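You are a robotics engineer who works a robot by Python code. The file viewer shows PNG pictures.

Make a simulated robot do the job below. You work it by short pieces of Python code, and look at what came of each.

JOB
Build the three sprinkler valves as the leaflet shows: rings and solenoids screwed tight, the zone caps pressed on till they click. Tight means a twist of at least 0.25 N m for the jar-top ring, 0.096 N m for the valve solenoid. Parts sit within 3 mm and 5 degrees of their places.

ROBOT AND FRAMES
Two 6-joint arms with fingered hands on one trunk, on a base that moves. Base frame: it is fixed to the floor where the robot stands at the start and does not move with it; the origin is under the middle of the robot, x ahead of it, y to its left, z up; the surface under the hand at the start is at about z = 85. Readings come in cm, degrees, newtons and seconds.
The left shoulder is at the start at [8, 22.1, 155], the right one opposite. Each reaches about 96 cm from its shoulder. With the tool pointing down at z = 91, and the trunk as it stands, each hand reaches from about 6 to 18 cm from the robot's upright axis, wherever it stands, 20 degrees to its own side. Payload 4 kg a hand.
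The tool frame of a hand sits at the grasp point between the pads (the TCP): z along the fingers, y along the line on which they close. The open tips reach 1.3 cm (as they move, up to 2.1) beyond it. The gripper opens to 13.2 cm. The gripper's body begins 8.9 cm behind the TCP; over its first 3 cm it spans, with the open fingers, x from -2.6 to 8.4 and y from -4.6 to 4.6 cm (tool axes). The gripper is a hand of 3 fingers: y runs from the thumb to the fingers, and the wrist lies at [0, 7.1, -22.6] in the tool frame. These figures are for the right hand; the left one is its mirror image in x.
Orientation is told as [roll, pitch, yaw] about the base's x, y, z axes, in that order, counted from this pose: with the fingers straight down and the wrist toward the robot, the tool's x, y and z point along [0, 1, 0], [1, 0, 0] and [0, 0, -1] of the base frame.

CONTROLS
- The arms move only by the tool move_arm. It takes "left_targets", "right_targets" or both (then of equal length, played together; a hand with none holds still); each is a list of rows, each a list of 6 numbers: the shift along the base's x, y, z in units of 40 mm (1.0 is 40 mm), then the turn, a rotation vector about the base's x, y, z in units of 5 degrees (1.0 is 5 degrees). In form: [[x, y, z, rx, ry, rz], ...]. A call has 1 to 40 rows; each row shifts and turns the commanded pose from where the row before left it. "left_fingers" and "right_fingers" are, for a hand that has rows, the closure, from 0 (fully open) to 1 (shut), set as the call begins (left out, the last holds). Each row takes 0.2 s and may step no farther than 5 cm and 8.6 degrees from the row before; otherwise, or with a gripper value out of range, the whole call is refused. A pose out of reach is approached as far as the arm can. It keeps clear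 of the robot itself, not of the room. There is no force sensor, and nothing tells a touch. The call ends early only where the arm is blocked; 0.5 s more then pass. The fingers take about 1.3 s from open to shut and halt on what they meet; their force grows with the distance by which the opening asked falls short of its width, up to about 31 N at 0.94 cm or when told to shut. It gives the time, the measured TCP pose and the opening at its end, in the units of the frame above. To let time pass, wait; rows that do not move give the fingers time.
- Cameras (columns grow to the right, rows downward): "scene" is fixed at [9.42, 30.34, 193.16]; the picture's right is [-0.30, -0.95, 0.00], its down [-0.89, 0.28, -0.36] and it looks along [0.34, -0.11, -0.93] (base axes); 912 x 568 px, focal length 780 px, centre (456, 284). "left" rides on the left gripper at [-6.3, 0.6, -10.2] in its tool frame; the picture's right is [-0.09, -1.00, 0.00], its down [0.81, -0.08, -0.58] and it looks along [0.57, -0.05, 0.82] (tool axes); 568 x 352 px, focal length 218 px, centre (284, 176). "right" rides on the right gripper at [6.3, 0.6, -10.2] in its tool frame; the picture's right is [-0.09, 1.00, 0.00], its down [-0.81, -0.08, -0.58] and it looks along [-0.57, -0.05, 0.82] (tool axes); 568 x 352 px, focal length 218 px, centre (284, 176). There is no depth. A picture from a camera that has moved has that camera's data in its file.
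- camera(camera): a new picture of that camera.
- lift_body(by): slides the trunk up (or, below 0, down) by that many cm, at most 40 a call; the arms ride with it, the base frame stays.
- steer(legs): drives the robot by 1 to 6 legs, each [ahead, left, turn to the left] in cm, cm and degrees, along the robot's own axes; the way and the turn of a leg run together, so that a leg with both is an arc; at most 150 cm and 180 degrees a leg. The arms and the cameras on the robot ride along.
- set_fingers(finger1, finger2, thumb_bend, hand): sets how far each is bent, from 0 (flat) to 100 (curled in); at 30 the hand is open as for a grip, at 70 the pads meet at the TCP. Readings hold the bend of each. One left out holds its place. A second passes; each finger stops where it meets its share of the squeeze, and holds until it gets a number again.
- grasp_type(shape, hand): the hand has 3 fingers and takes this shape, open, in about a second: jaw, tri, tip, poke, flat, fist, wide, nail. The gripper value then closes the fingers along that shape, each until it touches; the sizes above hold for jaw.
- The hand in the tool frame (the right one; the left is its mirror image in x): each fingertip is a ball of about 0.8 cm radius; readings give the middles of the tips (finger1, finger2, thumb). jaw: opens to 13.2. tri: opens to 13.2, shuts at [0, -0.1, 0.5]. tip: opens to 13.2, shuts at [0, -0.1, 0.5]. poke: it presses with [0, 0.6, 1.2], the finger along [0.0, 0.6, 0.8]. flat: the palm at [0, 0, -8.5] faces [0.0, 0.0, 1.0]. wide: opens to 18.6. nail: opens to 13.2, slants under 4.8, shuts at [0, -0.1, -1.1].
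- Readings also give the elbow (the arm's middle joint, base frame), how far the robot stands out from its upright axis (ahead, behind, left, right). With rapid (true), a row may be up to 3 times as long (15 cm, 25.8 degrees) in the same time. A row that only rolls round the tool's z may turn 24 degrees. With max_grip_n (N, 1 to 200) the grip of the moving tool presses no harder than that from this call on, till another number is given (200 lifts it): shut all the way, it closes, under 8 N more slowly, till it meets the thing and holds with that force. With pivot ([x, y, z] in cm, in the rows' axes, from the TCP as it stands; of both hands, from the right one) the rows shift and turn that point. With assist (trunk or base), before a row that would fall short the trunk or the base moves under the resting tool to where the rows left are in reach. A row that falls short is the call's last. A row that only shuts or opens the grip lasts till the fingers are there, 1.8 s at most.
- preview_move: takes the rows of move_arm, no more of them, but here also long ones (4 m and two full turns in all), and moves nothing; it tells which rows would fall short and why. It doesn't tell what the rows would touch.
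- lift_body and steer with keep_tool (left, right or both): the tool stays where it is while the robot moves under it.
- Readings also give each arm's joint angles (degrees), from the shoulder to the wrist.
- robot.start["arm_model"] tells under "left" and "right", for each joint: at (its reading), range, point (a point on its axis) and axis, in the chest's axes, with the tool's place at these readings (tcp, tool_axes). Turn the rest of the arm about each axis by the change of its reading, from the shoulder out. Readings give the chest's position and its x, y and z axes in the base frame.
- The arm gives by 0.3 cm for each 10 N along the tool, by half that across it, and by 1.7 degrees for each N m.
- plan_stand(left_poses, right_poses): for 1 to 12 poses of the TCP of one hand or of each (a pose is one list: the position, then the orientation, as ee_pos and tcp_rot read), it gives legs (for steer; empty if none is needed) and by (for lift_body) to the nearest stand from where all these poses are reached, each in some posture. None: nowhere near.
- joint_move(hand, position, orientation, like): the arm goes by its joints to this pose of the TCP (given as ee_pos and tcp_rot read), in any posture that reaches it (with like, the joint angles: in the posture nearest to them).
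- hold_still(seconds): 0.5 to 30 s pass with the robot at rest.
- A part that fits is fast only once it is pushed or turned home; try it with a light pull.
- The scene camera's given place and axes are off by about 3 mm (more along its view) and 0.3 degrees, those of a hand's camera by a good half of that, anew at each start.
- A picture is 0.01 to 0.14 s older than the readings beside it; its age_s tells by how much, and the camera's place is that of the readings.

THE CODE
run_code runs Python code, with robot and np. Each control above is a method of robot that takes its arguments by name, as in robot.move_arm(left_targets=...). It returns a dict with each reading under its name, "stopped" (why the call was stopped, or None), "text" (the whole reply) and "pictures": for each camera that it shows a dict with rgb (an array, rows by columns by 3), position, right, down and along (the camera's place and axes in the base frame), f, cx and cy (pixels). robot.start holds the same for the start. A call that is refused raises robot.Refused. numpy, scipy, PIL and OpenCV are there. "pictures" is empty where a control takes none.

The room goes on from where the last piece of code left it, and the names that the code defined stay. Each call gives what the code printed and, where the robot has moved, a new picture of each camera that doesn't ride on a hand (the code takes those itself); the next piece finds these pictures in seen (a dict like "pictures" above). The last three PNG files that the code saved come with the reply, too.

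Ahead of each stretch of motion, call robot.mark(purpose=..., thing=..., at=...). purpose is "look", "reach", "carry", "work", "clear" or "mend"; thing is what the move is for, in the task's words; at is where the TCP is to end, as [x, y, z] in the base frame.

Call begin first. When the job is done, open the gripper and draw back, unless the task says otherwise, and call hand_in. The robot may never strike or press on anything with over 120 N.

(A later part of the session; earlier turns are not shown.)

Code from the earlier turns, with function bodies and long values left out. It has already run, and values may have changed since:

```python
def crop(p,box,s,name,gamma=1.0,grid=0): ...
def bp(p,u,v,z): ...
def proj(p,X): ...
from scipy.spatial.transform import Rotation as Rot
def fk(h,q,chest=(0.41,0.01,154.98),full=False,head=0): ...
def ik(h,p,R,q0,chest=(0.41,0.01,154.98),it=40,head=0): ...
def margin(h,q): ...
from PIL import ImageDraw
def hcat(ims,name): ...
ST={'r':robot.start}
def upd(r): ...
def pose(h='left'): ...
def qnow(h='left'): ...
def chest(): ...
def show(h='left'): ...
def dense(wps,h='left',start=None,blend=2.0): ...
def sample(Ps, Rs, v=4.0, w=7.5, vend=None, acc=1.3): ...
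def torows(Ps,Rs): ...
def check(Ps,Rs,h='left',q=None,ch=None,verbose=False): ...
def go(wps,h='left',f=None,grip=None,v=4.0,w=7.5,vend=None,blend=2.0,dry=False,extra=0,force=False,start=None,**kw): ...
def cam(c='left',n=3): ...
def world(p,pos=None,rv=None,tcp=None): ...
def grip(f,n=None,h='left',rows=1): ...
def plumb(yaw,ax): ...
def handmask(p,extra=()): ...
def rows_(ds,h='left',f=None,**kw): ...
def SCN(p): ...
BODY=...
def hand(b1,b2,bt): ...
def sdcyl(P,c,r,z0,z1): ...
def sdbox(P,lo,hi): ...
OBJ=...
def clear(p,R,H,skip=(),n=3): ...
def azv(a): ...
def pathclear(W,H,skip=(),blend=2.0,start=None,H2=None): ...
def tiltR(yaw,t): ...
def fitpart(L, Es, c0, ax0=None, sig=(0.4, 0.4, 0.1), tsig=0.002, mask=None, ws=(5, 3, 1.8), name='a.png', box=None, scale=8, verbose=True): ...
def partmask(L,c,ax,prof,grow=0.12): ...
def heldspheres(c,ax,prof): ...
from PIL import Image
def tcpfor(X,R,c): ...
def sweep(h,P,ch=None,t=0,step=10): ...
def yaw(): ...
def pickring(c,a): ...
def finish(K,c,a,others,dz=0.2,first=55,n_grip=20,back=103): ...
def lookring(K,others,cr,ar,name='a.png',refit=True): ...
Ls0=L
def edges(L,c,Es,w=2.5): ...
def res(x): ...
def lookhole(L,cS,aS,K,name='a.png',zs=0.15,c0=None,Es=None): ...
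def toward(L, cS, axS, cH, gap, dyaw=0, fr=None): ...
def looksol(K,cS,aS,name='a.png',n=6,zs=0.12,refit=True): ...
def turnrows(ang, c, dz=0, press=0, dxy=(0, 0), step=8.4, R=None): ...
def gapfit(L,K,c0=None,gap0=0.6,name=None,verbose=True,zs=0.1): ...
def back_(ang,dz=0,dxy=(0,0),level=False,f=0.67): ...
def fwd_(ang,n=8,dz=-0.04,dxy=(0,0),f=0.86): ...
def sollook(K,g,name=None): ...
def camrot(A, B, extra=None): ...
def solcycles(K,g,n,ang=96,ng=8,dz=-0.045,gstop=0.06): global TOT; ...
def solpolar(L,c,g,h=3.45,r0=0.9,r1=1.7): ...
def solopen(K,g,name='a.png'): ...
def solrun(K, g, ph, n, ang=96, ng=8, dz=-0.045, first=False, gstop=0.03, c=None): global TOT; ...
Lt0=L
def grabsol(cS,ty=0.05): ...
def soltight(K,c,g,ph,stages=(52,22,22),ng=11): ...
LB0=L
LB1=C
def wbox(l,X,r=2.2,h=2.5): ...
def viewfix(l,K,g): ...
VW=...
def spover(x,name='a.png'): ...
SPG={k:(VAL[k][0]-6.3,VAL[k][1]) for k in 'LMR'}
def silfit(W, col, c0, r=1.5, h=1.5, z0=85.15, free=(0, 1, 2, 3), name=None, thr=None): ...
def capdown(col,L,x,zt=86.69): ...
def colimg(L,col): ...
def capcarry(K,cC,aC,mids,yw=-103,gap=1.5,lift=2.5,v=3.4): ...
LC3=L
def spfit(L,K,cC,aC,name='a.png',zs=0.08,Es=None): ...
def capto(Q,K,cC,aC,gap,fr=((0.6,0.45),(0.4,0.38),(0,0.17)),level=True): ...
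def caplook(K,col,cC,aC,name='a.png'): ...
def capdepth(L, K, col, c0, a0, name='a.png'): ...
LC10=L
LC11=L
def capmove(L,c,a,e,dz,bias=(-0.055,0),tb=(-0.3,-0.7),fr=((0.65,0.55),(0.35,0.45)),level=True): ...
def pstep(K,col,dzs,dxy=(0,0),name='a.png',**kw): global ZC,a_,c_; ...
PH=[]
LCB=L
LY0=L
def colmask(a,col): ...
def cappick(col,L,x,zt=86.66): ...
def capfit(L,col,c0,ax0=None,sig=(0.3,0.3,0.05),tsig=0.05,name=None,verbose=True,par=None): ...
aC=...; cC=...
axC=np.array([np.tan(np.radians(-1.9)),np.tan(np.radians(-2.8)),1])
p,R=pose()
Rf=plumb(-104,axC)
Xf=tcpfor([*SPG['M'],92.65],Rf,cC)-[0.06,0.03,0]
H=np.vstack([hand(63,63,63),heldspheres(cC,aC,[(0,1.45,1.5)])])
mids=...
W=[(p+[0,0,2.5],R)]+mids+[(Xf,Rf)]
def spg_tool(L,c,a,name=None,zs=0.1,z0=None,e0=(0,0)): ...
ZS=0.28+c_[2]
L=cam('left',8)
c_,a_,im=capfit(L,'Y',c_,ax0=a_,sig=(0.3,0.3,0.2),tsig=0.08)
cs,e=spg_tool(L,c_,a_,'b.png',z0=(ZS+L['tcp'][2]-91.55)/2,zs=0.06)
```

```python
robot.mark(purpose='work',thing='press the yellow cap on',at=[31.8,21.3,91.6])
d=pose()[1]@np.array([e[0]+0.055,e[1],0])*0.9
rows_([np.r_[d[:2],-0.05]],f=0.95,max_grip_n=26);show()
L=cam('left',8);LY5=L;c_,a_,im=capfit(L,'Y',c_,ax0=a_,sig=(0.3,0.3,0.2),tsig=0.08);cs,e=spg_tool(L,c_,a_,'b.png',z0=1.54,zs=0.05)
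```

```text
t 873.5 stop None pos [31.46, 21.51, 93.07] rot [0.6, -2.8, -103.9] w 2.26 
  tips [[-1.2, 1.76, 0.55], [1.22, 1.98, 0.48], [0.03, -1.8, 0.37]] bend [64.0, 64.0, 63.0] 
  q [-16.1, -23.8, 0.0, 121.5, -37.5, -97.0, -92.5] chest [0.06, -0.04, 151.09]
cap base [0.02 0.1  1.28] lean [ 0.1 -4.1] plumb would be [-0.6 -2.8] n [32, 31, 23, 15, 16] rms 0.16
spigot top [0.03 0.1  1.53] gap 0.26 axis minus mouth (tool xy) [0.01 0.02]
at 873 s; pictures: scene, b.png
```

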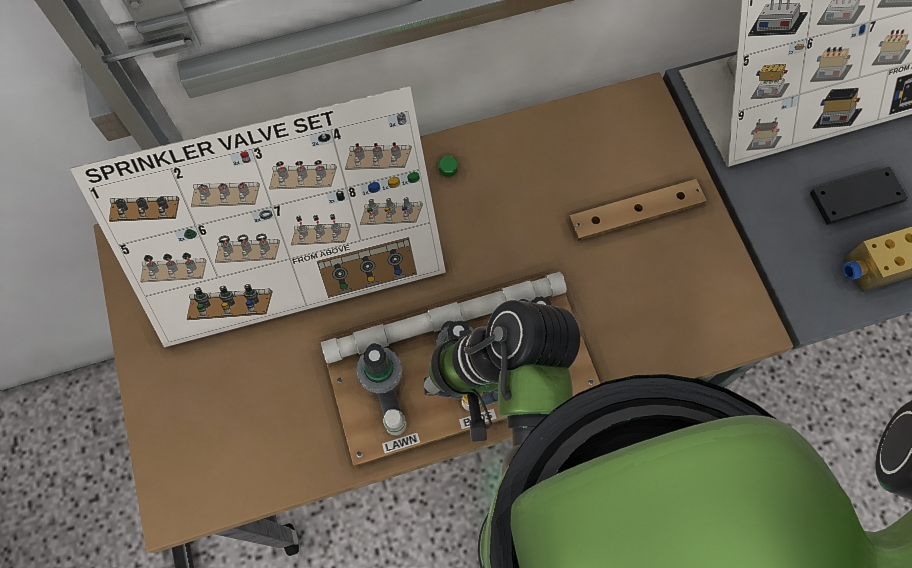

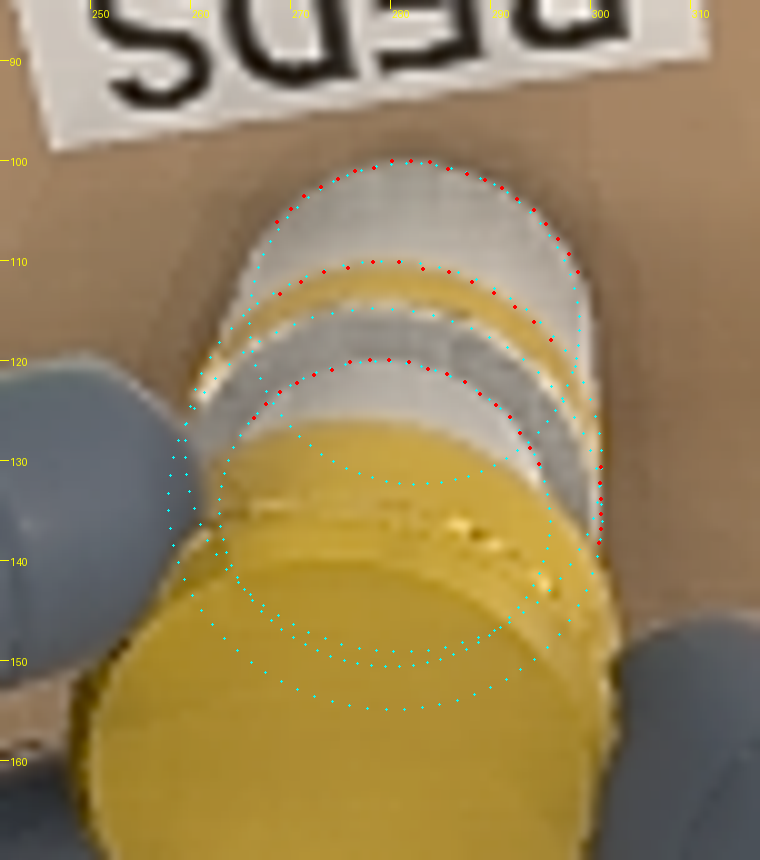

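```python
d=pose()[1]@np.array([0.04,0.01,0]);ZC=93.08
dp=pstep('M','Y',[-0.15,-0.35,-0.3],d[:2])
dn=pose()[1].T@np.array([0,0,-1.])
if dp>0.3 and np.abs(np.degrees(a_[:2]-dn[:2])).max()<3.2:
    dp=pstep('M','Y',[-0.25,-0.25])
    dp=pstep('M','Y',[-0.3,-0.3])
```

```text
cmd 92.28 chest 0.06 rim depth 0.45 spigot top in tool [-0.04  0.16  0.73] | cap in hand [0.02 0.11 1.28] off plumb [ 0.9 -1.1] tcp z 92.27 rms 0.32
cmd 91.78 chest 0.03 rim depth 0.76 spigot top in tool [-0.02  0.17  0.37] | cap in hand [-0.01  0.13  1.16] off plumb [-0.5 -0.3] tcp z 91.77 rms 0.22
cmd 91.18 chest -0.03 rim depth 0.79 spigot top in tool [-0.03  0.19  0.23] | cap in hand [-0.04  0.15  1.04] off plumb [-0.8 -0.1] tcp z 91.7 rms 0.25
at 876 s; pictures: scene, a.png
```

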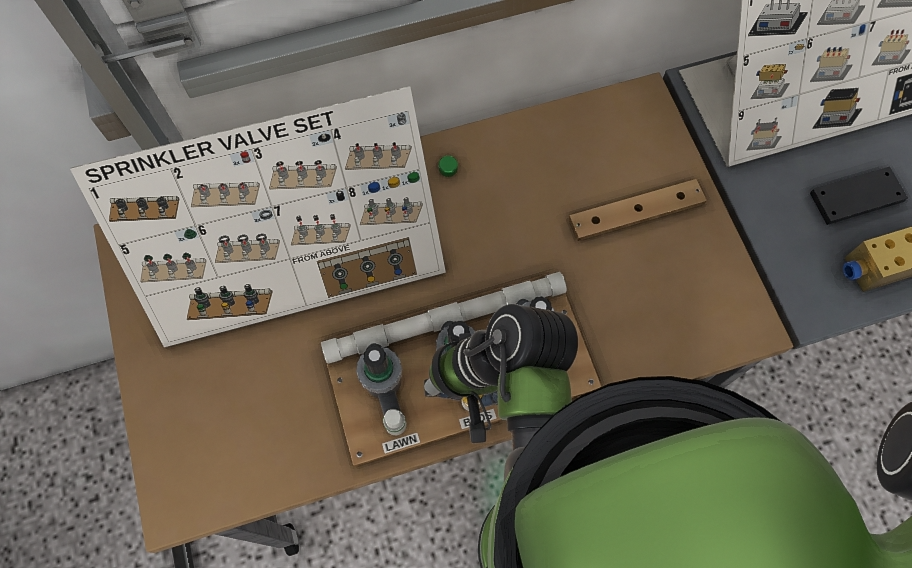

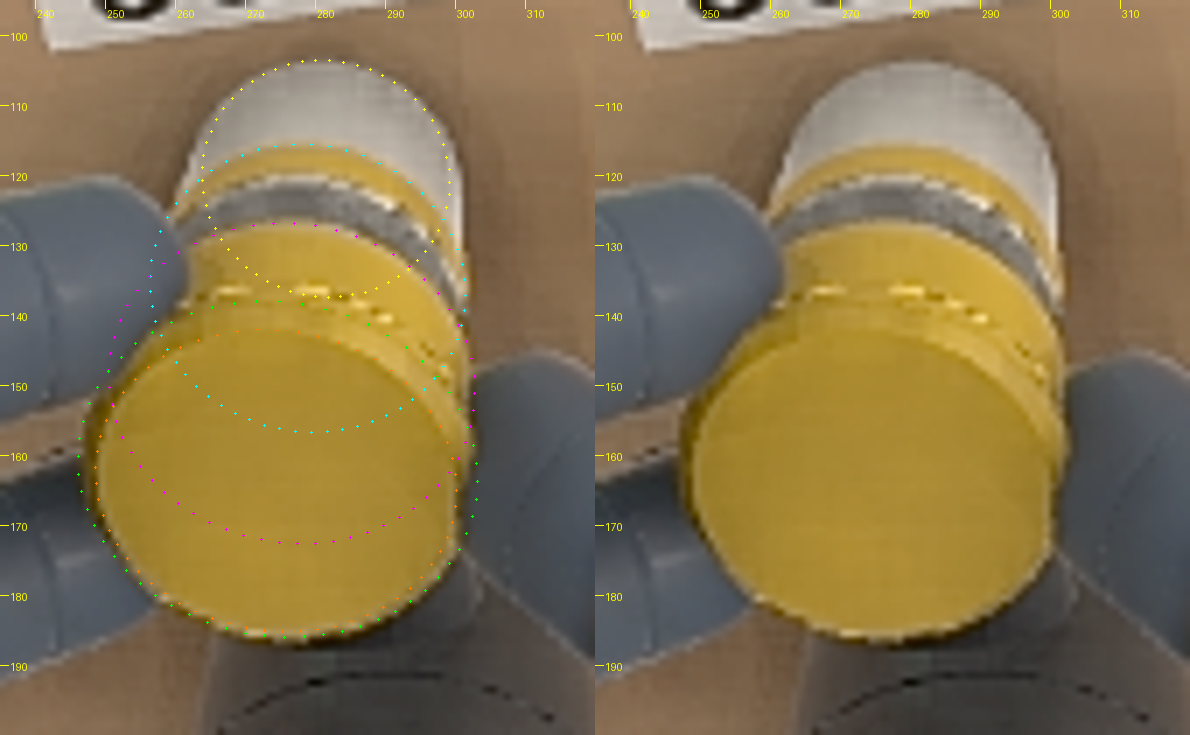

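```python
dp=pstep('M','Y',[0.3,0.4,0.22])
```

```text
cmd 92.1 chest 0.26 rim depth 0.77 spigot top in tool [-0.01  0.16  0.4 ] | cap in hand [-0.03  0.14  1.16] off plumb [-1.   0.2] tcp z 91.76 rms 0.23
at 877 s; pictures: scene, a.png
```

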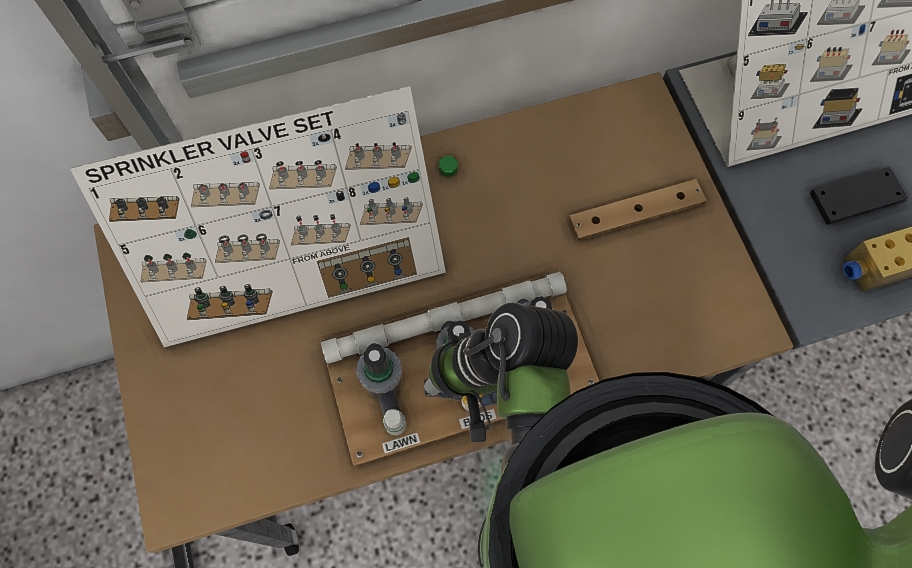

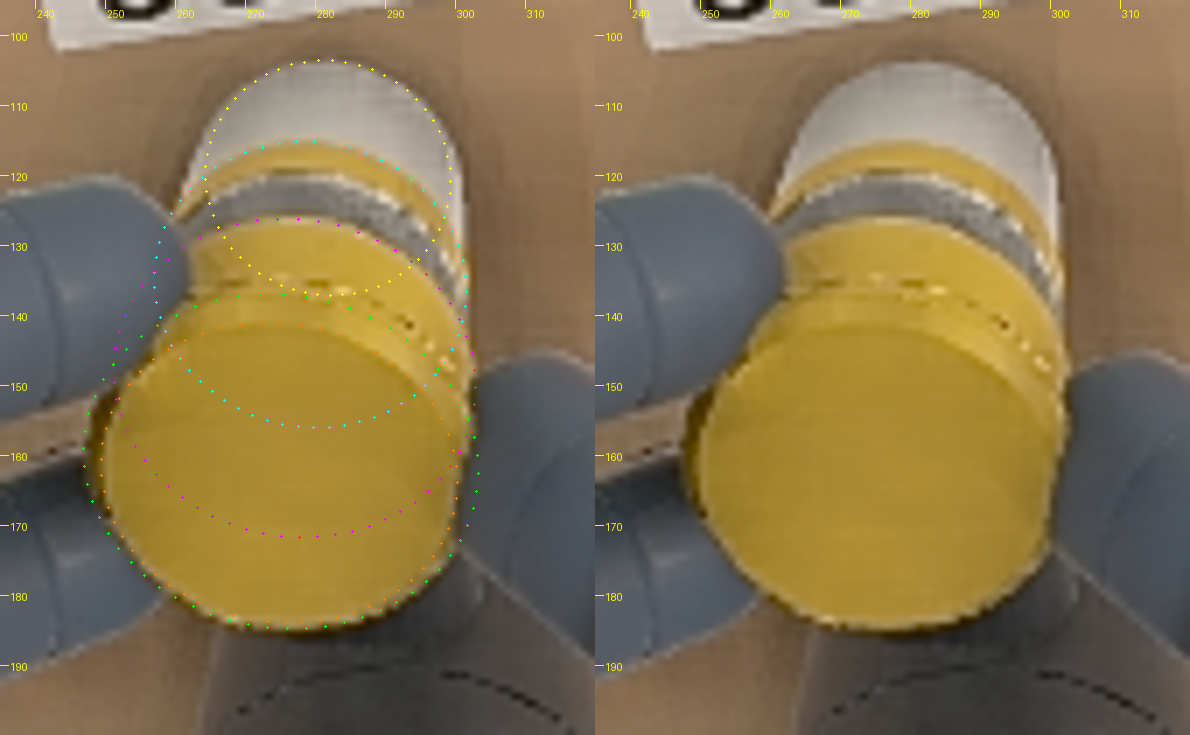

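```python
robot.mark(purpose='clear',thing='let go of the yellow cap',at=[31.5,21.3,102])
A=PH[-1][1];grip(0.62);show();robot.hold_still(seconds=0.5) if False else None
B=cam('left',3);B=cam('left',6);print(camrot(A,B));capdepth(B,'M','Y',c_+[0,0,0.15],a_,'a.png');LYB=B
print('blue, from pull to open (after 0.15 down):',camrot(PH[6][1],LCB),PH[6][0]);print('blue first try, before and after the pop:',camrot(LC10,LC11))
```

```text
t 878.4 stop None pos [31.67, 21.52, 92.11] rot [0.6, -2.7, -103.9] w 5.02 
  tips [[-1.17, 3.29, 0.52], [1.26, 3.3, 0.41], [-0.05, -3.33, 0.4]] bend [55.0, 55.0, 55.0] 
  q [-16.1, -23.8, 0.0, 119.7, -37.4, -95.5, -91.4] chest [0.12, -0.01, 151.09]
(array([ 0.44,  0.43, -0.23]), array([-0.11, -0.04, -0.17]), 270, np.float64(0.38))
rim depth 0.75 spigot top in tool [0.16 0.17 0.72] | cap in hand [0.16 0.12 1.49] off plumb [-0.9 -0.7] tcp z 92.11 rms 0.31
blue, from pull to open (after 0.15 down): (array([ 0.22,  0.36, -0.03]), array([-0.05,  0.02, -0.12]), 285, np.float64(0.12)) 91.97000000000001
blue first try, before and after the pop: (array([0.52, 0.73, 0.02]), array([-0.09,  0.01, -0.27]), 300, np.float64(0.22))
at 878 s; pictures: scene, a.png
```

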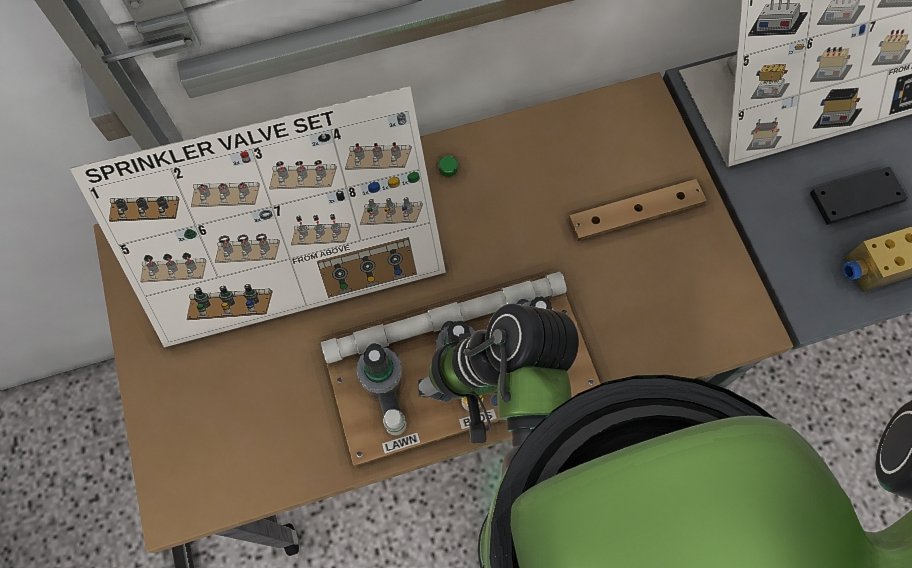

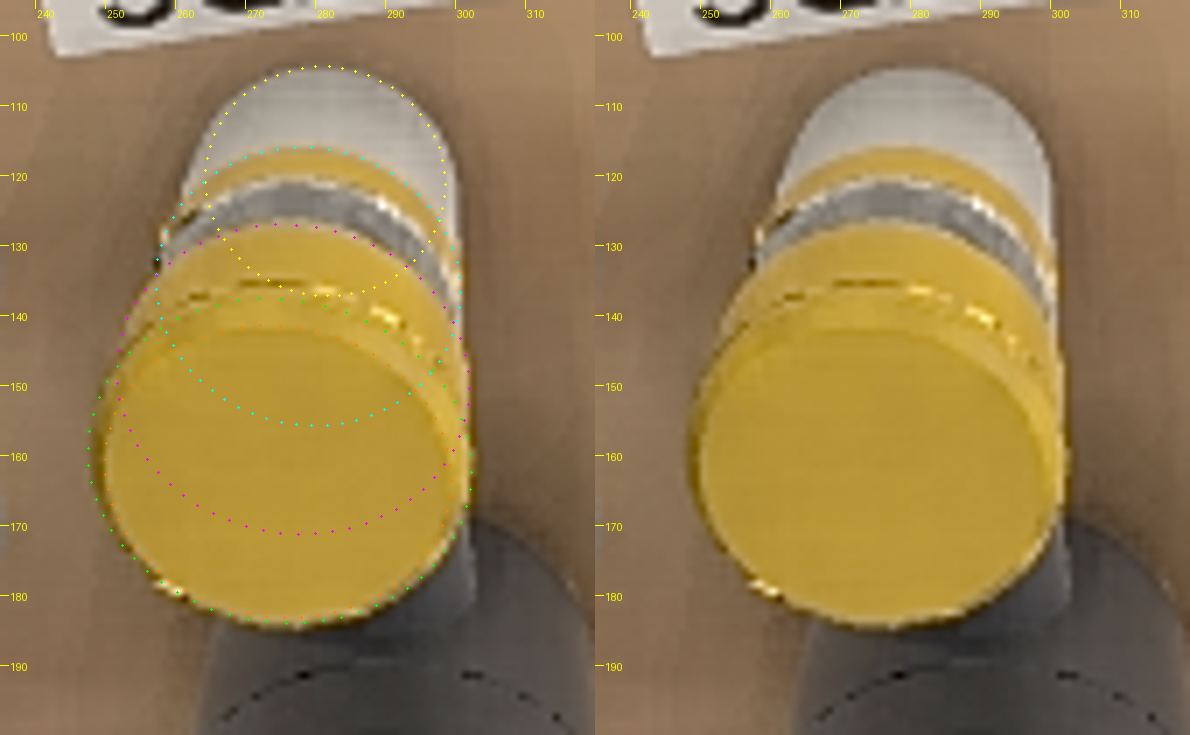

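```python
OBJ['spM']=(SPG['M'],[(1.5,92.25)])
S=cam('scene',6);SS=SCN(S)
for nm,(u,v) in dict(BR=(444.5,273),BL=(166,347)).items():print(nm,bp(SS,u,v,85.15))
for z in (100,104,108,112):print(z,bp(SS,411.5,86.5,z).round(1),bp(SS,71,166,z).round(1))
print(BODY)
Image.fromarray(LYB['rgb']).resize((1136,704),Image.BICUBIC).save('a.png');Image.fromarray(LC3['rgb']).resize((1136,704),Image.BICUBIC).save('b.png');Image.fromarray(LY0['rgb']).resize((1136,704),Image.BICUBIC).save('c.png')
```

```text
BR [51.64 19.09 85.15]
BL [52.66 60.77 85.15]
100 [ 74.6  16.7 100. ] [ 76.1  64.6 100. ]
104 [ 71.8  17.3 104. ] [ 73.2  63.1 104. ]
108 [ 69.   17.9 108. ] [ 70.4  61.6 108. ]
112 [ 66.2  18.5 112. ] [ 67.5  60.2 112. ]
[[-1.8, -3.6, -9.9, 1.0], [-1.8, -3.6, -12.8, 1.0], [-1.8, 0, -9.9, 1.0], [-1.8, 0, -12.8, 1.0], [-1.8, 3.6, -9.9, 1.0], [-1.8, 3.6, -12.8, 1.0], [1.8, -3.6, -9.9, 1.0], [1.8, -3.6, -12.8, 1.0], [1.8, 0, -9.9, 1.0], [1.8, 0, -12.8, 1.0], [1.8, 3.6, -9.9, 1.0], [1.8, 3.6, -12.8, 1.0], [-4.5, -1.2, -9.9, 1.0], [-4.5, -1.2, -12, 1.0], [-4.5, 2.2, -9.9, 1.0], [-4.5, 2.2, -12, 1.0], [-7.4, -1.2, -9.9, 1.0], [-7.4, -1.2, -12, 1.0], [-7.4, 2.2, -9.9, 1.0], [-7.4, 2.2, -12, 1.0], [0, 0, -16, 4.2], [0, 3, -20, 4.5], [0, 7.1, -22.6, 5]]
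at 878 s; pictures: a.png, b.png, c.png
```

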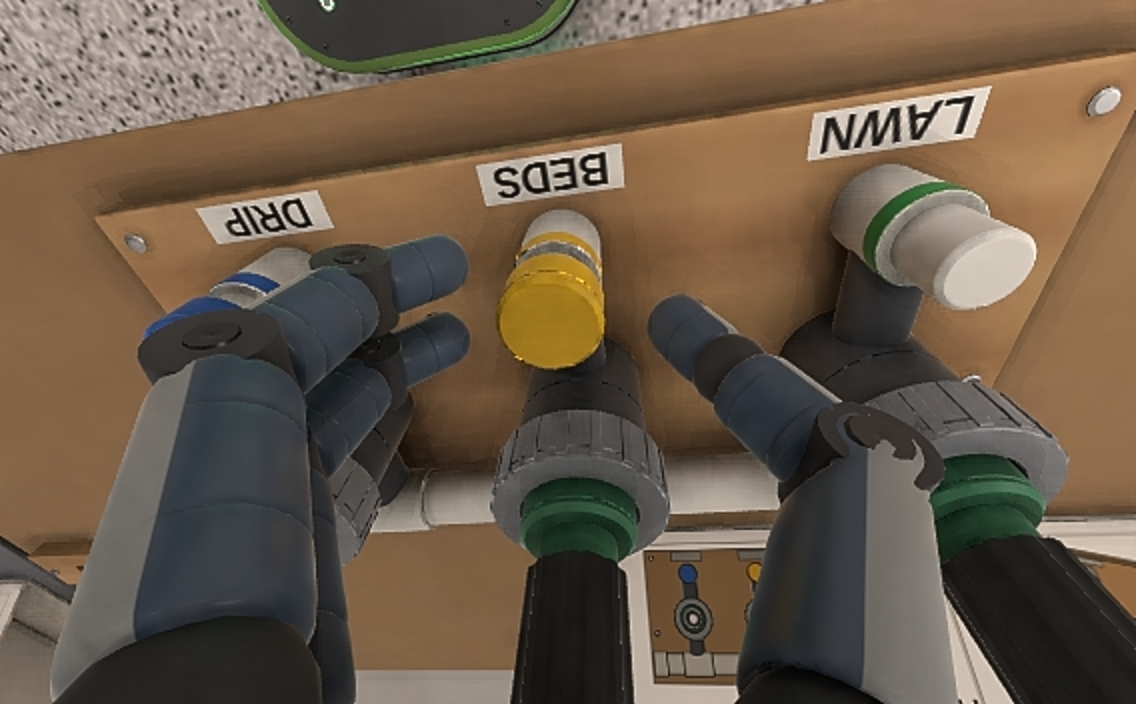

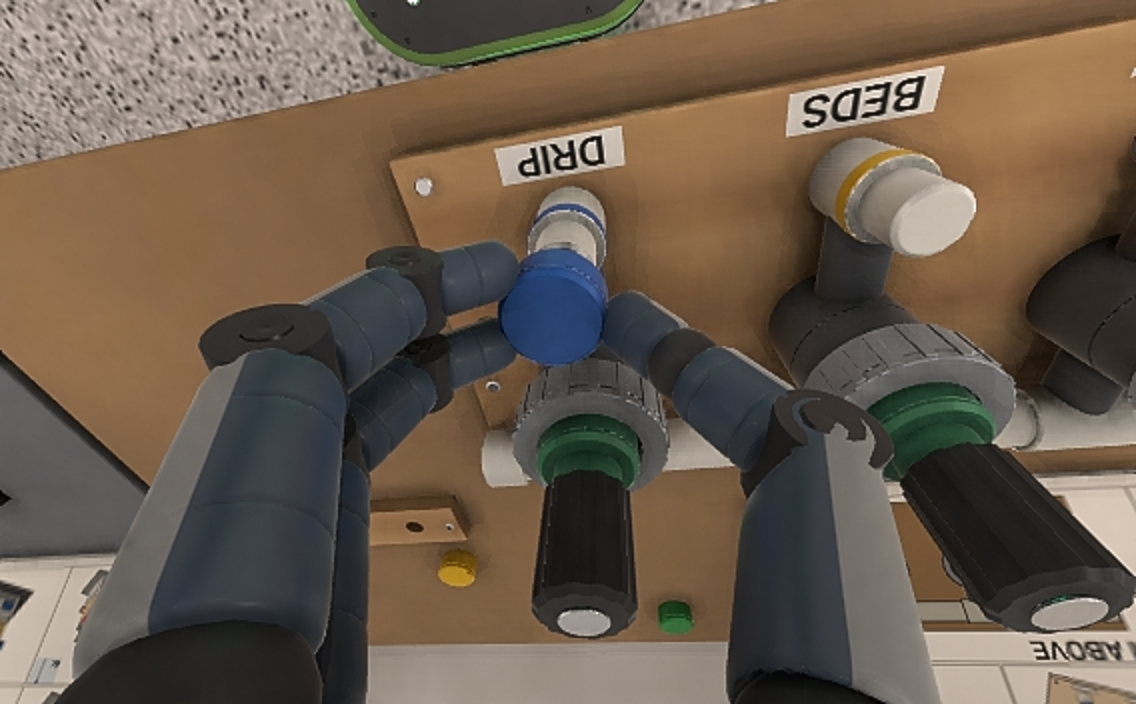

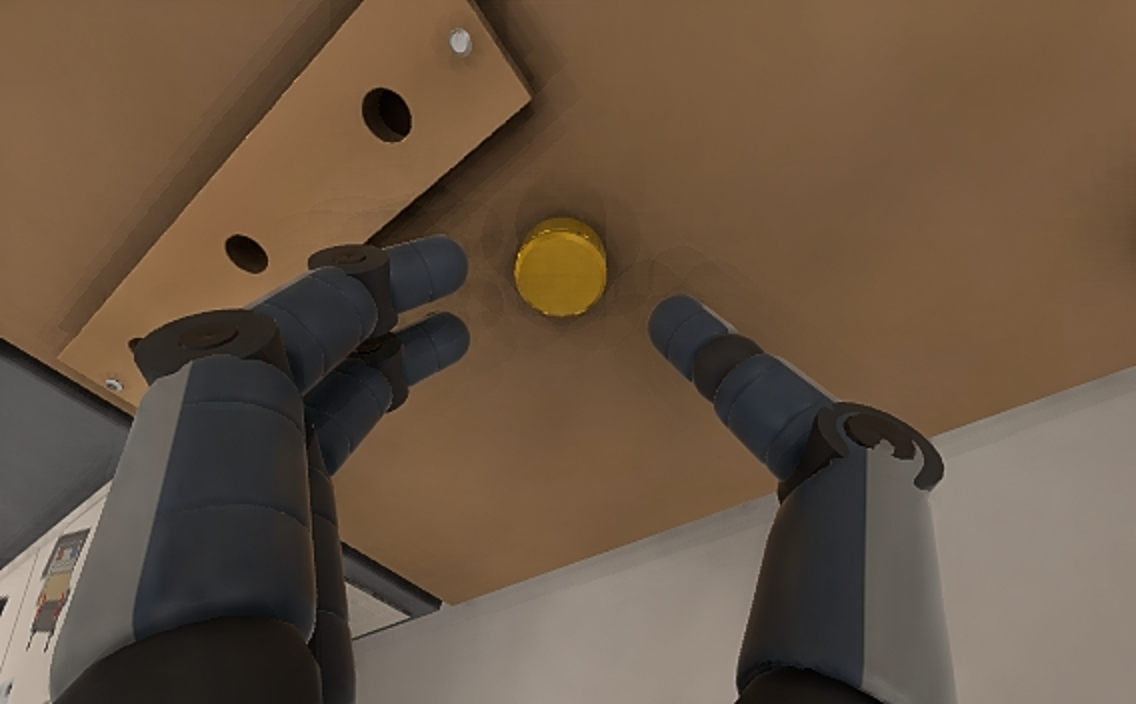

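```python
ims=[crop(LB1,(430,0,568,160),4,None,0.9,20),crop(Ls0,(150,250,350,352),4,None,0.9,20)];hcat(ims,'a.png')
ims=[crop(LB0,(400,0,568,200),3.5,None,0.9,20),crop(Lt0,(380,0,568,220),3.2,None,0.9,20)];hcat(ims,'b.png')
W=VW[0][0]
for u,v in [(461,29),(465,31),(568,58),(485,41),(568,46)]:print((u,v),bp(W,u,v,85.15).round(1))
```

```text
(461, 29) [51.8 18.8 85.2]
(465, 31) [52.2 18.7 85.2]
(568, 58) [62.6 18.7 85.2]
(485, 41) [54.4 18.4 85.2]
(568, 46) [61.7 19.5 85.2]
at 878 s; pictures: a.png, b.png
```

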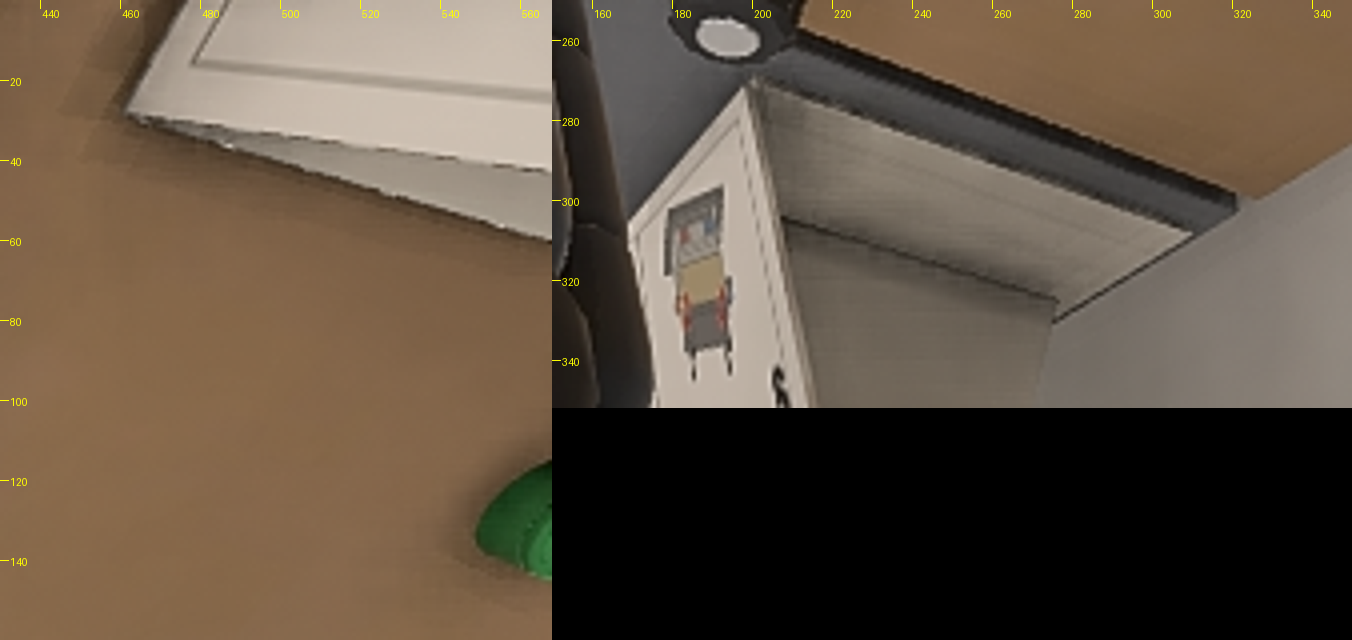

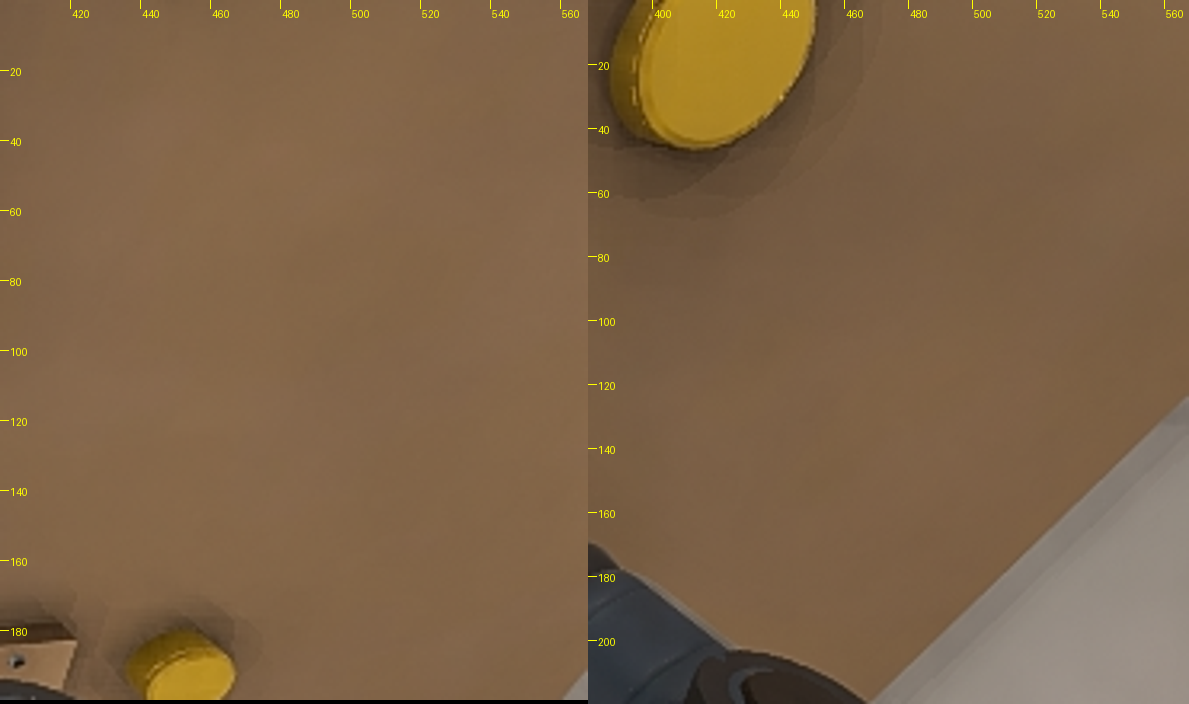

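```python
def env(P,skip=()):
    D={'table':sdbox(P,(24,-27,80),(75,68,85.2)),'board':sdbox(P,(28,3.3,85),(46.3,39.15,86.4)),'wall':sdbox(P,(76,-60,60),(90,90,200)),'foot':sdbox(P,(51.6,18.5,85),(72,61,85.7))}
    D['pipe']=sdcyl(P[:,[0,2,1]],(44.13,88.0),1.6,3.4,39.1)
    n=np.array([-np.cos(np.radians(30)),0,np.sin(np.radians(30))]);Pl=P-[51.6,40,85.2]
    D['leaflet']=sdbox(np.stack([Pl@n,Pl[:,1],Pl@np.array([0.5,0,0.866])],1),(-1.5,-21.5,0),(0,21.2,31))
    for k,(c,cs) in OBJ.items():D[k]=np.min([sdcyl(P,c,r,84,z) for r,z in cs],0)
    return {k:v for k,v in D.items() if k not in skip}
G=np.array([68.45,13.35])
for y in (-95,-100,-105,-110,-120):
    print(y,[clear(np.r_[G,z],tiltR(y,2),hand(55,55,55),skip=('table','capG'),n=1)[0] for z in (86.7,89.4,93,96,100)])
ch0=chest()
for dz in (-2,-4,-5.5,-7):
    r=sweep('left',[*G,86.65],ch=ch0+[0,0,dz],t=2,step=2);print(dz,round(r[0]+r[1][0]),round(r[0]+r[1][-1]),[(round(r[0]+y),r[2][y].round().tolist()) for y in r[1] if abs(r[0]+y+102)<1.1])
print(ST['r']['right_ee_pos'],ST['r']['right_tcp_rot'],ST['r']['right_joint angles'],ST['r']['right_elbow'] if 'right_elbow' in ST['r'] else list(ST['r'].keys()))
Rc=cam('right',3);Image.fromarray(Rc['rgb']).resize((1136,704),Image.BICUBIC).save('a.png')
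```

```text
-95 [(0.96, 'foot', 31), (1.34, 'leaflet', 65), (0.58, 'leaflet', 65), (-0.02, 'leaflet', 46), (0.06, 'leaflet', 45)]
-100 [(1.0, 'foot', 31), (1.27, 'leaflet', 62), (0.59, 'leaflet', 65), (-0.01, 'leaflet', 46), (-0.05, 'leaflet', 45)]
-105 [(0.78, 'leaflet', 62), (0.67, 'leaflet', 62), (0.61, 'leaflet', 65), (0.13, 'leaflet', 46), (-0.09, 'leaflet', 45)]
-110 [(0.41, 'leaflet', 62), (0.1, 'leaflet', 62), (0.17, 'leaflet', 61), (0.37, 'leaflet', 46), (0.01, 'leaflet', 45)]
-120 [(0.58, 'leaflet', 62), (-0.76, 'leaflet', 62), (-0.92, 'leaflet', 62), (-0.44, 'leaflet', 61), (0.49, 'leaflet', 45)]
-2 -180 -112 []
-4 -180 -100 [(-102, [-14.0, 49.0, 20.0, -40.0, -75.0, -75.0])]
-5.5 -180 -92 [(-102, [-14.0, 45.0, 31.0, -39.0, -80.0, -80.0])]
-7 -180 -84 [(-102, [-14.0, 43.0, 37.0, -38.0, -83.0, -82.0])]
[38.92, -48.67, 103.38] [0.2, -44.9, -41.1] [40.8, -10.1, 0.0, 125.0, 0.1, -110.1, 0.3] [5.97, -20.19, 113.46]
at 878 s; pictures: a.png
```

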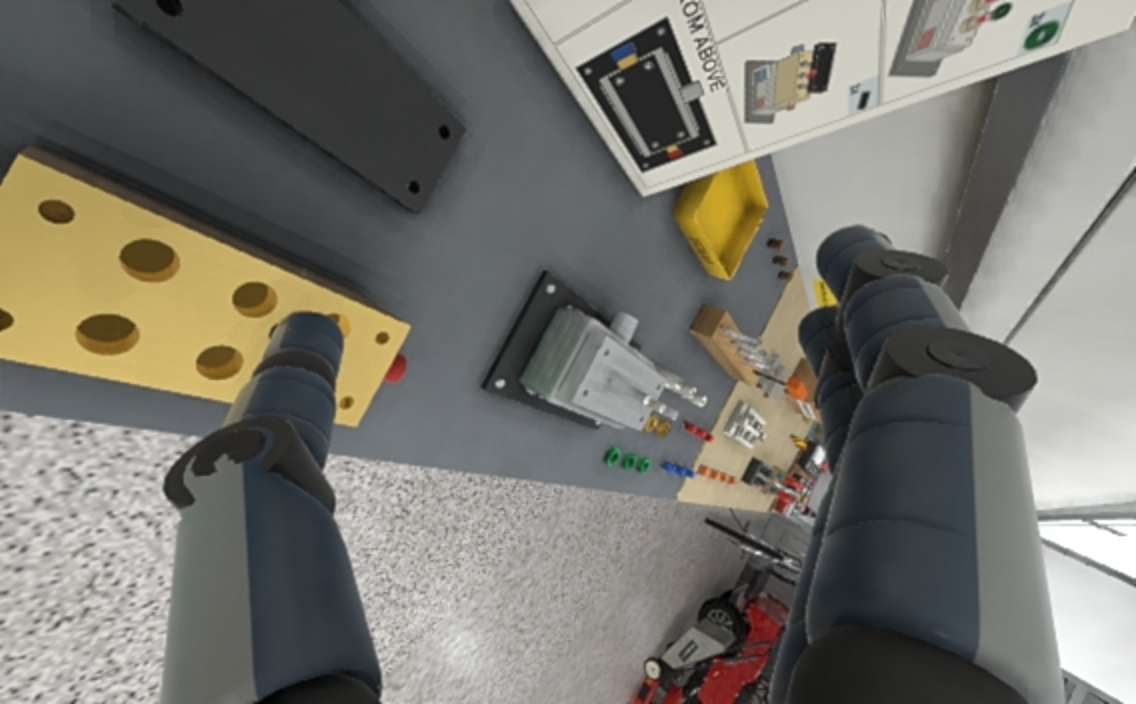

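```python
pr,Rr=pose('right');q,e_=ik('right',pr,Rr,qnow('right'),chest()+[0,0,-6]);print(q.round(),e_,margin('right',q))
OBJ['capG']=(tuple(G),[(1.5,86.6)])
Rg=tiltR(-97,1.2);p,R=pose();Xa=np.array([68.3,8.3,95.5])
W=[(p+[-0.3,0,6],R),(np.array([31.3,20.6,102.6]),tiltR(-108,2.5)),(np.array([42,14,102.6]),tiltR(-112,2)),(np.array([58,8.5,99]),tiltR(-104,1.5)),(Xa,Rg)]
pathclear(W,hand(55,55,55),blend=2);pathclear(W[2:],hand(55,55,55),blend=2,start=W[1]);go(W,dry=True,blend=2)
for z in (95.5,93,91,89.5):print(z,clear(np.r_[Xa[:2],z],Rg,hand(55,55,55),n=2))
for y in (10,12,13.35):print(y,clear(np.r_[68.4,y,89.3],Rg,hand(55,55,55),n=2))
ch=chest()+[0,0,-6];q=qnow('left')
Ps,Rs=sample(*dense(W,'left',None,2),v=4,w=7.5,vend=None);q=check(Ps,Rs)[2]
print(check([None,np.r_[Xa[:2],89.5],np.r_[68.4,11,89.4],np.r_[G,89.3],np.r_[G,88],np.r_[G,86.6]],[Rg]*6,q=q,ch=ch,verbose=True))
```

```text
[  40.   -6.  132.    0. -115.    1.] 3.2988541367894486 0.0
closest ((0.92, 'spM', 15), array([31.7, 21.5, 92.5]))
closest ((1.41, 'vM', 44), array([ 35.4,  18.1, 102.6]))
[31.6  21.52 93.42] [   0.6   -2.7 -103.9] [-16. -23. 121. -38. -97. -93.] 0.0
[31.48 21.52 95.97] [   0.6   -2.7 -103.9] [ -16.  -23.  126.  -38. -101.  -96.] 0.0
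[31.35 21.2  99.64] [   0.4    -2.63 -105.3 ] [ -17.  -22.  131.  -39. -106. -100.] 0.0
[ 32.65  19.78 102.57] [   0.     -2.44 -108.49] [ -19.  -18.  133.  -41. -110. -105.] 0.0
[ 35.97  17.72 102.6 ] [   0.     -2.28 -109.75] [ -21.  -12.  129.  -41. -111. -106.] 0.0
[ 39.3   15.66 102.6 ] [   0.     -2.13 -110.99] [ -23.   -6.  123.  -41. -112. -106.] 0.0
[ 42.72  13.8  102.4 ] [  -0.     -1.98 -111.65] [ -23.   -1.  117.  -41. -111. -106.] 0.0
[ 46.34  12.51 101.62] [  -0.01   -1.86 -109.83] [ -23.    5.  109.  -41. -110. -103.] 0.0
[ 49.95  11.27 100.81] [  -0.01   -1.75 -108.02] [ -23.   10.  101.  -41. -109. -100.] 0.0
[ 53.57  10.02 100.  ] [  -0.01   -1.64 -106.21] [ -22.   16.   92.  -40. -107.  -96.] 0.0
[57.2   8.83 99.16] [  -0.     -1.53 -104.4 ] [ -22.   22.   81.  -40. -105.  -92.] 0.0
[60.79  8.45 98.05] [  -0.     -1.42 -102.1 ] [ -21.   28.   70.  -39. -102.  -88.] 0.0
[63.73  8.39 97.05] [  -0.     -1.33 -100.11] [-20.  34.  58. -38. -98. -84.] 0.0
[65.96  8.35 96.3 ] [ -0.    -1.27 -98.59] [-19.  40.  47. -38. -94. -80.] 0.01
[67.48  8.32 95.78] [ -0.    -1.22 -97.56] [-19.  44.  38. -38. -91. -76.] 0.01
[68.3  8.3 95.5] [  0.   -1.2 -97. ] [-19.  48.  30. -38. -88. -74.] 0.01
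check (np.float64(3.3), np.float64(0.01), array([-19.,  48.,  30., -38., -88., -74.])) 16 rows
every row is in reach
left fingertips at the last pose, as now bent (base frame): [[66.7, 5.1, 95.0], [69.1, 4.8, 95.0], [68.7, 11.5, 95.0]]
95.5 [(3.46, 'wall', 65), (5.15, 'leaflet', 46)]
93 [(3.46, 'wall', 65), (4.68, 'capG', 43)]
91 [(2.68, 'capG', 43), (3.46, 'wall', 65)]
89.5 [(1.18, 'capG', 43), (2.58, 'table', 43)]
10 [(0.98, 'capG', 43), (2.38, 'table', 43)]
12 [(1.2, 'capG', 43), (2.38, 'table', 43)]
13.35 [(1.53, 'leaflet', 65), (1.87, 'capG', 30)]
[68.3  8.3 89.5] [  0.   -1.2 -97. ] [-19.  48.  30. -38. -88. -74.] 0.0
[68.4 11.  89.4] [  0.   -1.2 -97. ] [-16.  45.  35. -38. -89. -77.] 0.0
[68.45 13.35 89.3 ] [  0.   -1.2 -97. ] [-14.  43.  39. -38. -88. -79.] 0.0
[68.45 13.35 88.  ] [  0.   -1.2 -97. ] [-14.  45.  34. -39. -86. -77.] 0.0
[68.45 13.35 86.6 ] [  0.   -1.2 -97. ] [-14.  47.  27. -39. -82. -74.] 0.01
(np.float64(25.3), np.float64(0.01), array([-14.,  47.,  27., -39., -82., -74.]))
at 878 s; pictures: scene
```

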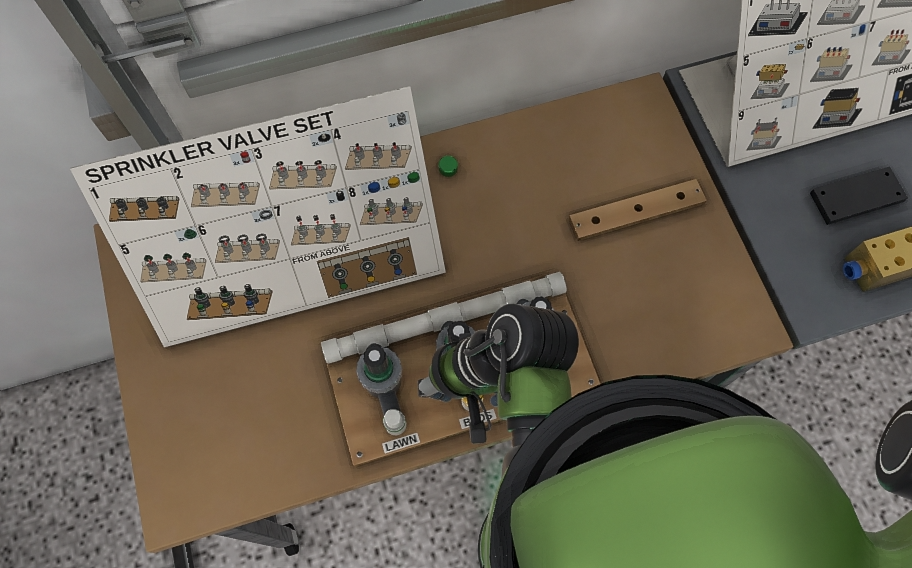

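```python
q0=qnow('right');print(q0)
for dq in ([0,0,7,0,0,0],[0,0,8,0,0,0],[0,0,9,0,2,0]):
    P_,R_=fk('right',q0+dq,chest())[:2];P0,R0=fk('right',q0,chest())[:2];print(dq,(P_-P0).round(1),np.degrees(Rot.from_matrix(R_@R0.T).as_rotvec()).round(1),'thumb',(P_+R_@[0,-7.5,0.4]).round(1),(P0+R0@[0,-7.5,0.4]).round(1),'finger',(P_+R_@[0,7.4,0.5]).round(1),margin('right',q0+dq))
```

```text
[  40.8  -10.1  125.     0.1 -110.1    0.3]
[0, 0, 7, 0, 0, 0] [ 0.7 -0.6  5.4] [-4.6 -5.3  0. ] thumb [ 35.9 -46.4 102.7] [ 34.7 -45.3  97.9] finger [ 42.9 -52.5 114.4] 4.900000000000006
[0, 0, 8, 0, 0, 0] [ 0.7 -0.6  6.2] [-5.2 -6.1  0. ] thumb [ 36.  -46.5 103.4] [ 34.7 -45.3  97.9] finger [ 42.9 -52.5 115.2] 4.900000000000006
[0, 0, 9, 0, 2, 0] [ 1.3 -1.1  7.4] [-7.2 -8.3 -0. ] thumb [ 36.8 -47.2 104.5] [ 34.7 -45.3  97.9] finger [ 43.2 -52.8 116.8] 6.900000000000006
at 878 s; pictures: none, as the robot has not moved
```

```python
W=[(p+[-0.3,0,6],R),(np.array([31.3,20.4,102.7]),tiltR(-110,2.5)),(np.array([42,13.8,102.7]),tiltR(-116,2)),(np.array([58,8.5,99]),tiltR(-105,1.5)),(Xa+[0,0,0.3],Rg)]
pathclear(W[2:],hand(55,55,55),blend=2,start=W[1])
Ps,Rs=sample(*dense(W,'left',None,2),v=3.8,w=7.5,vend=None);print(check(Ps,Rs));rl=torows(Ps,Rs);n=len(rl)
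w=np.sin(np.linspace(0,np.pi,n+2)[1:-1])**2;w/=w.sum();rr=[list(map(float,np.r_[np.array([0.7,-0.6,6.2])/4,np.array([-5.2,-6.1,0])/5]*x)) for x in w]
t=robot.preview_move(left_targets=rl,right_targets=rr)['text'];print(t);assert 'every row is in reach' in t
robot.mark(purpose='reach',thing='green cap',at=[68.45,13.35,86.7])
r=upd(robot.move_arm(left_targets=rl,right_targets=rr));show();print(r['right_ee_pos'])
L=cam('left',4);LG_=L;Image.fromarray(L['rgb']).resize((1136,704),Image.BICUBIC).save('a.png')
```

```text
closest ((1.51, 'vM', 44), array([ 35. ,  18.1, 102.7]))
(np.float64(4.9), np.float64(0.01), array([-19.,  48.,  32., -38., -89., -74.]))
every row is in reach
left fingertips at the last pose, as now bent (base frame): [[66.7, 5.1, 95.3], [69.1, 4.8, 95.3], [68.7, 11.5, 95.3]]
right fingertips at the last pose, as now bent (base frame): [[44.1, -51.6, 115.2], [42.5, -53.4, 115.2], [36.5, -46.6, 103.4]]
t 883.1 stop None pos [68.31, 8.23, 95.72] rot [-0.3, -1.0, -97.2] w 5.04 
  tips [[-1.17, 3.29, 0.52], [1.26, 3.3, 0.41], [-0.03, -3.34, 0.44]] bend [55.0, 55.0, 55.0] 
  q [-18.9, 46.1, 0.0, 34.6, -38.0, -90.2, -75.2] chest [0.34, -0.19, 151.08]
[39.69, -49.34, 109.76]
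at 883 s; pictures: scene, a.png
```

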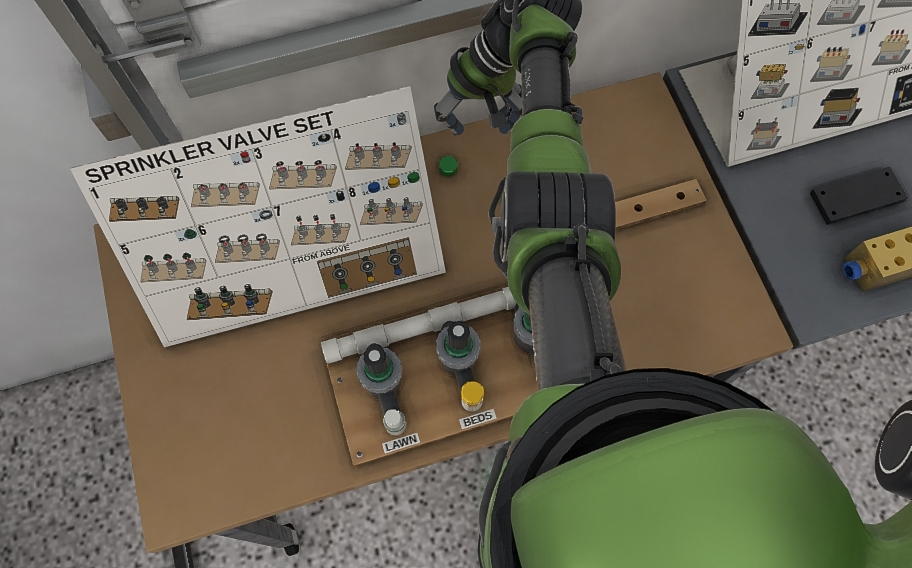

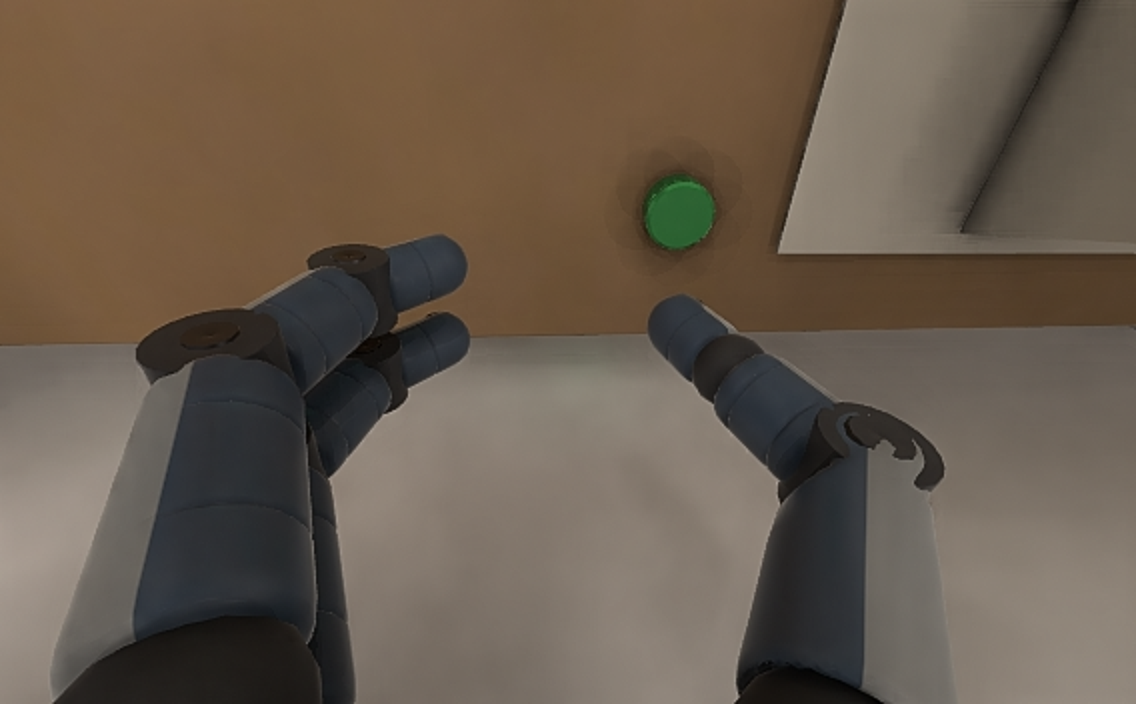

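```python
S=cam('scene',6);SS=SCN(S);p,R=pose();H=hand(55,55,55)
box=(395,0,560,190);im=crop(S,box,6,None,0.7,20);d=ImageDraw.Draw(im)
for i,h in enumerate(H):
    X=p+R@h[:3];u,v=(proj(SS,X)-box[:2])*6;r=h[3]*780/((X-SS['position'])@SS['along'])*6
    if i>=30:d.ellipse([u-r,v-r,u+r,v+r],outline=(255,255,0))
im.save('a.png')
W_=world(L);print('foot corner',bp(W_,389.5,126.5,85.4).round(1),bp(W_,422,1,85.4).round(1),'table edge',bp(W_,284,167,85.15).round(1),'rib',bp(W_,481,116,85.4).round(1))
x,_=silfit(W_,'G',(68.45,13.35),r=1.5,h=1.3,free=(0,1))
```

```text
foot corner [70.7 18.6 85.4] [61.2 18.6 85.4] table edge [75.4  8.1 85.2] rib [69.9 26.8 85.4]
G [68.55 13.34  1.5   1.3 ] rms 0.47
at 883 s; pictures: a.png
```

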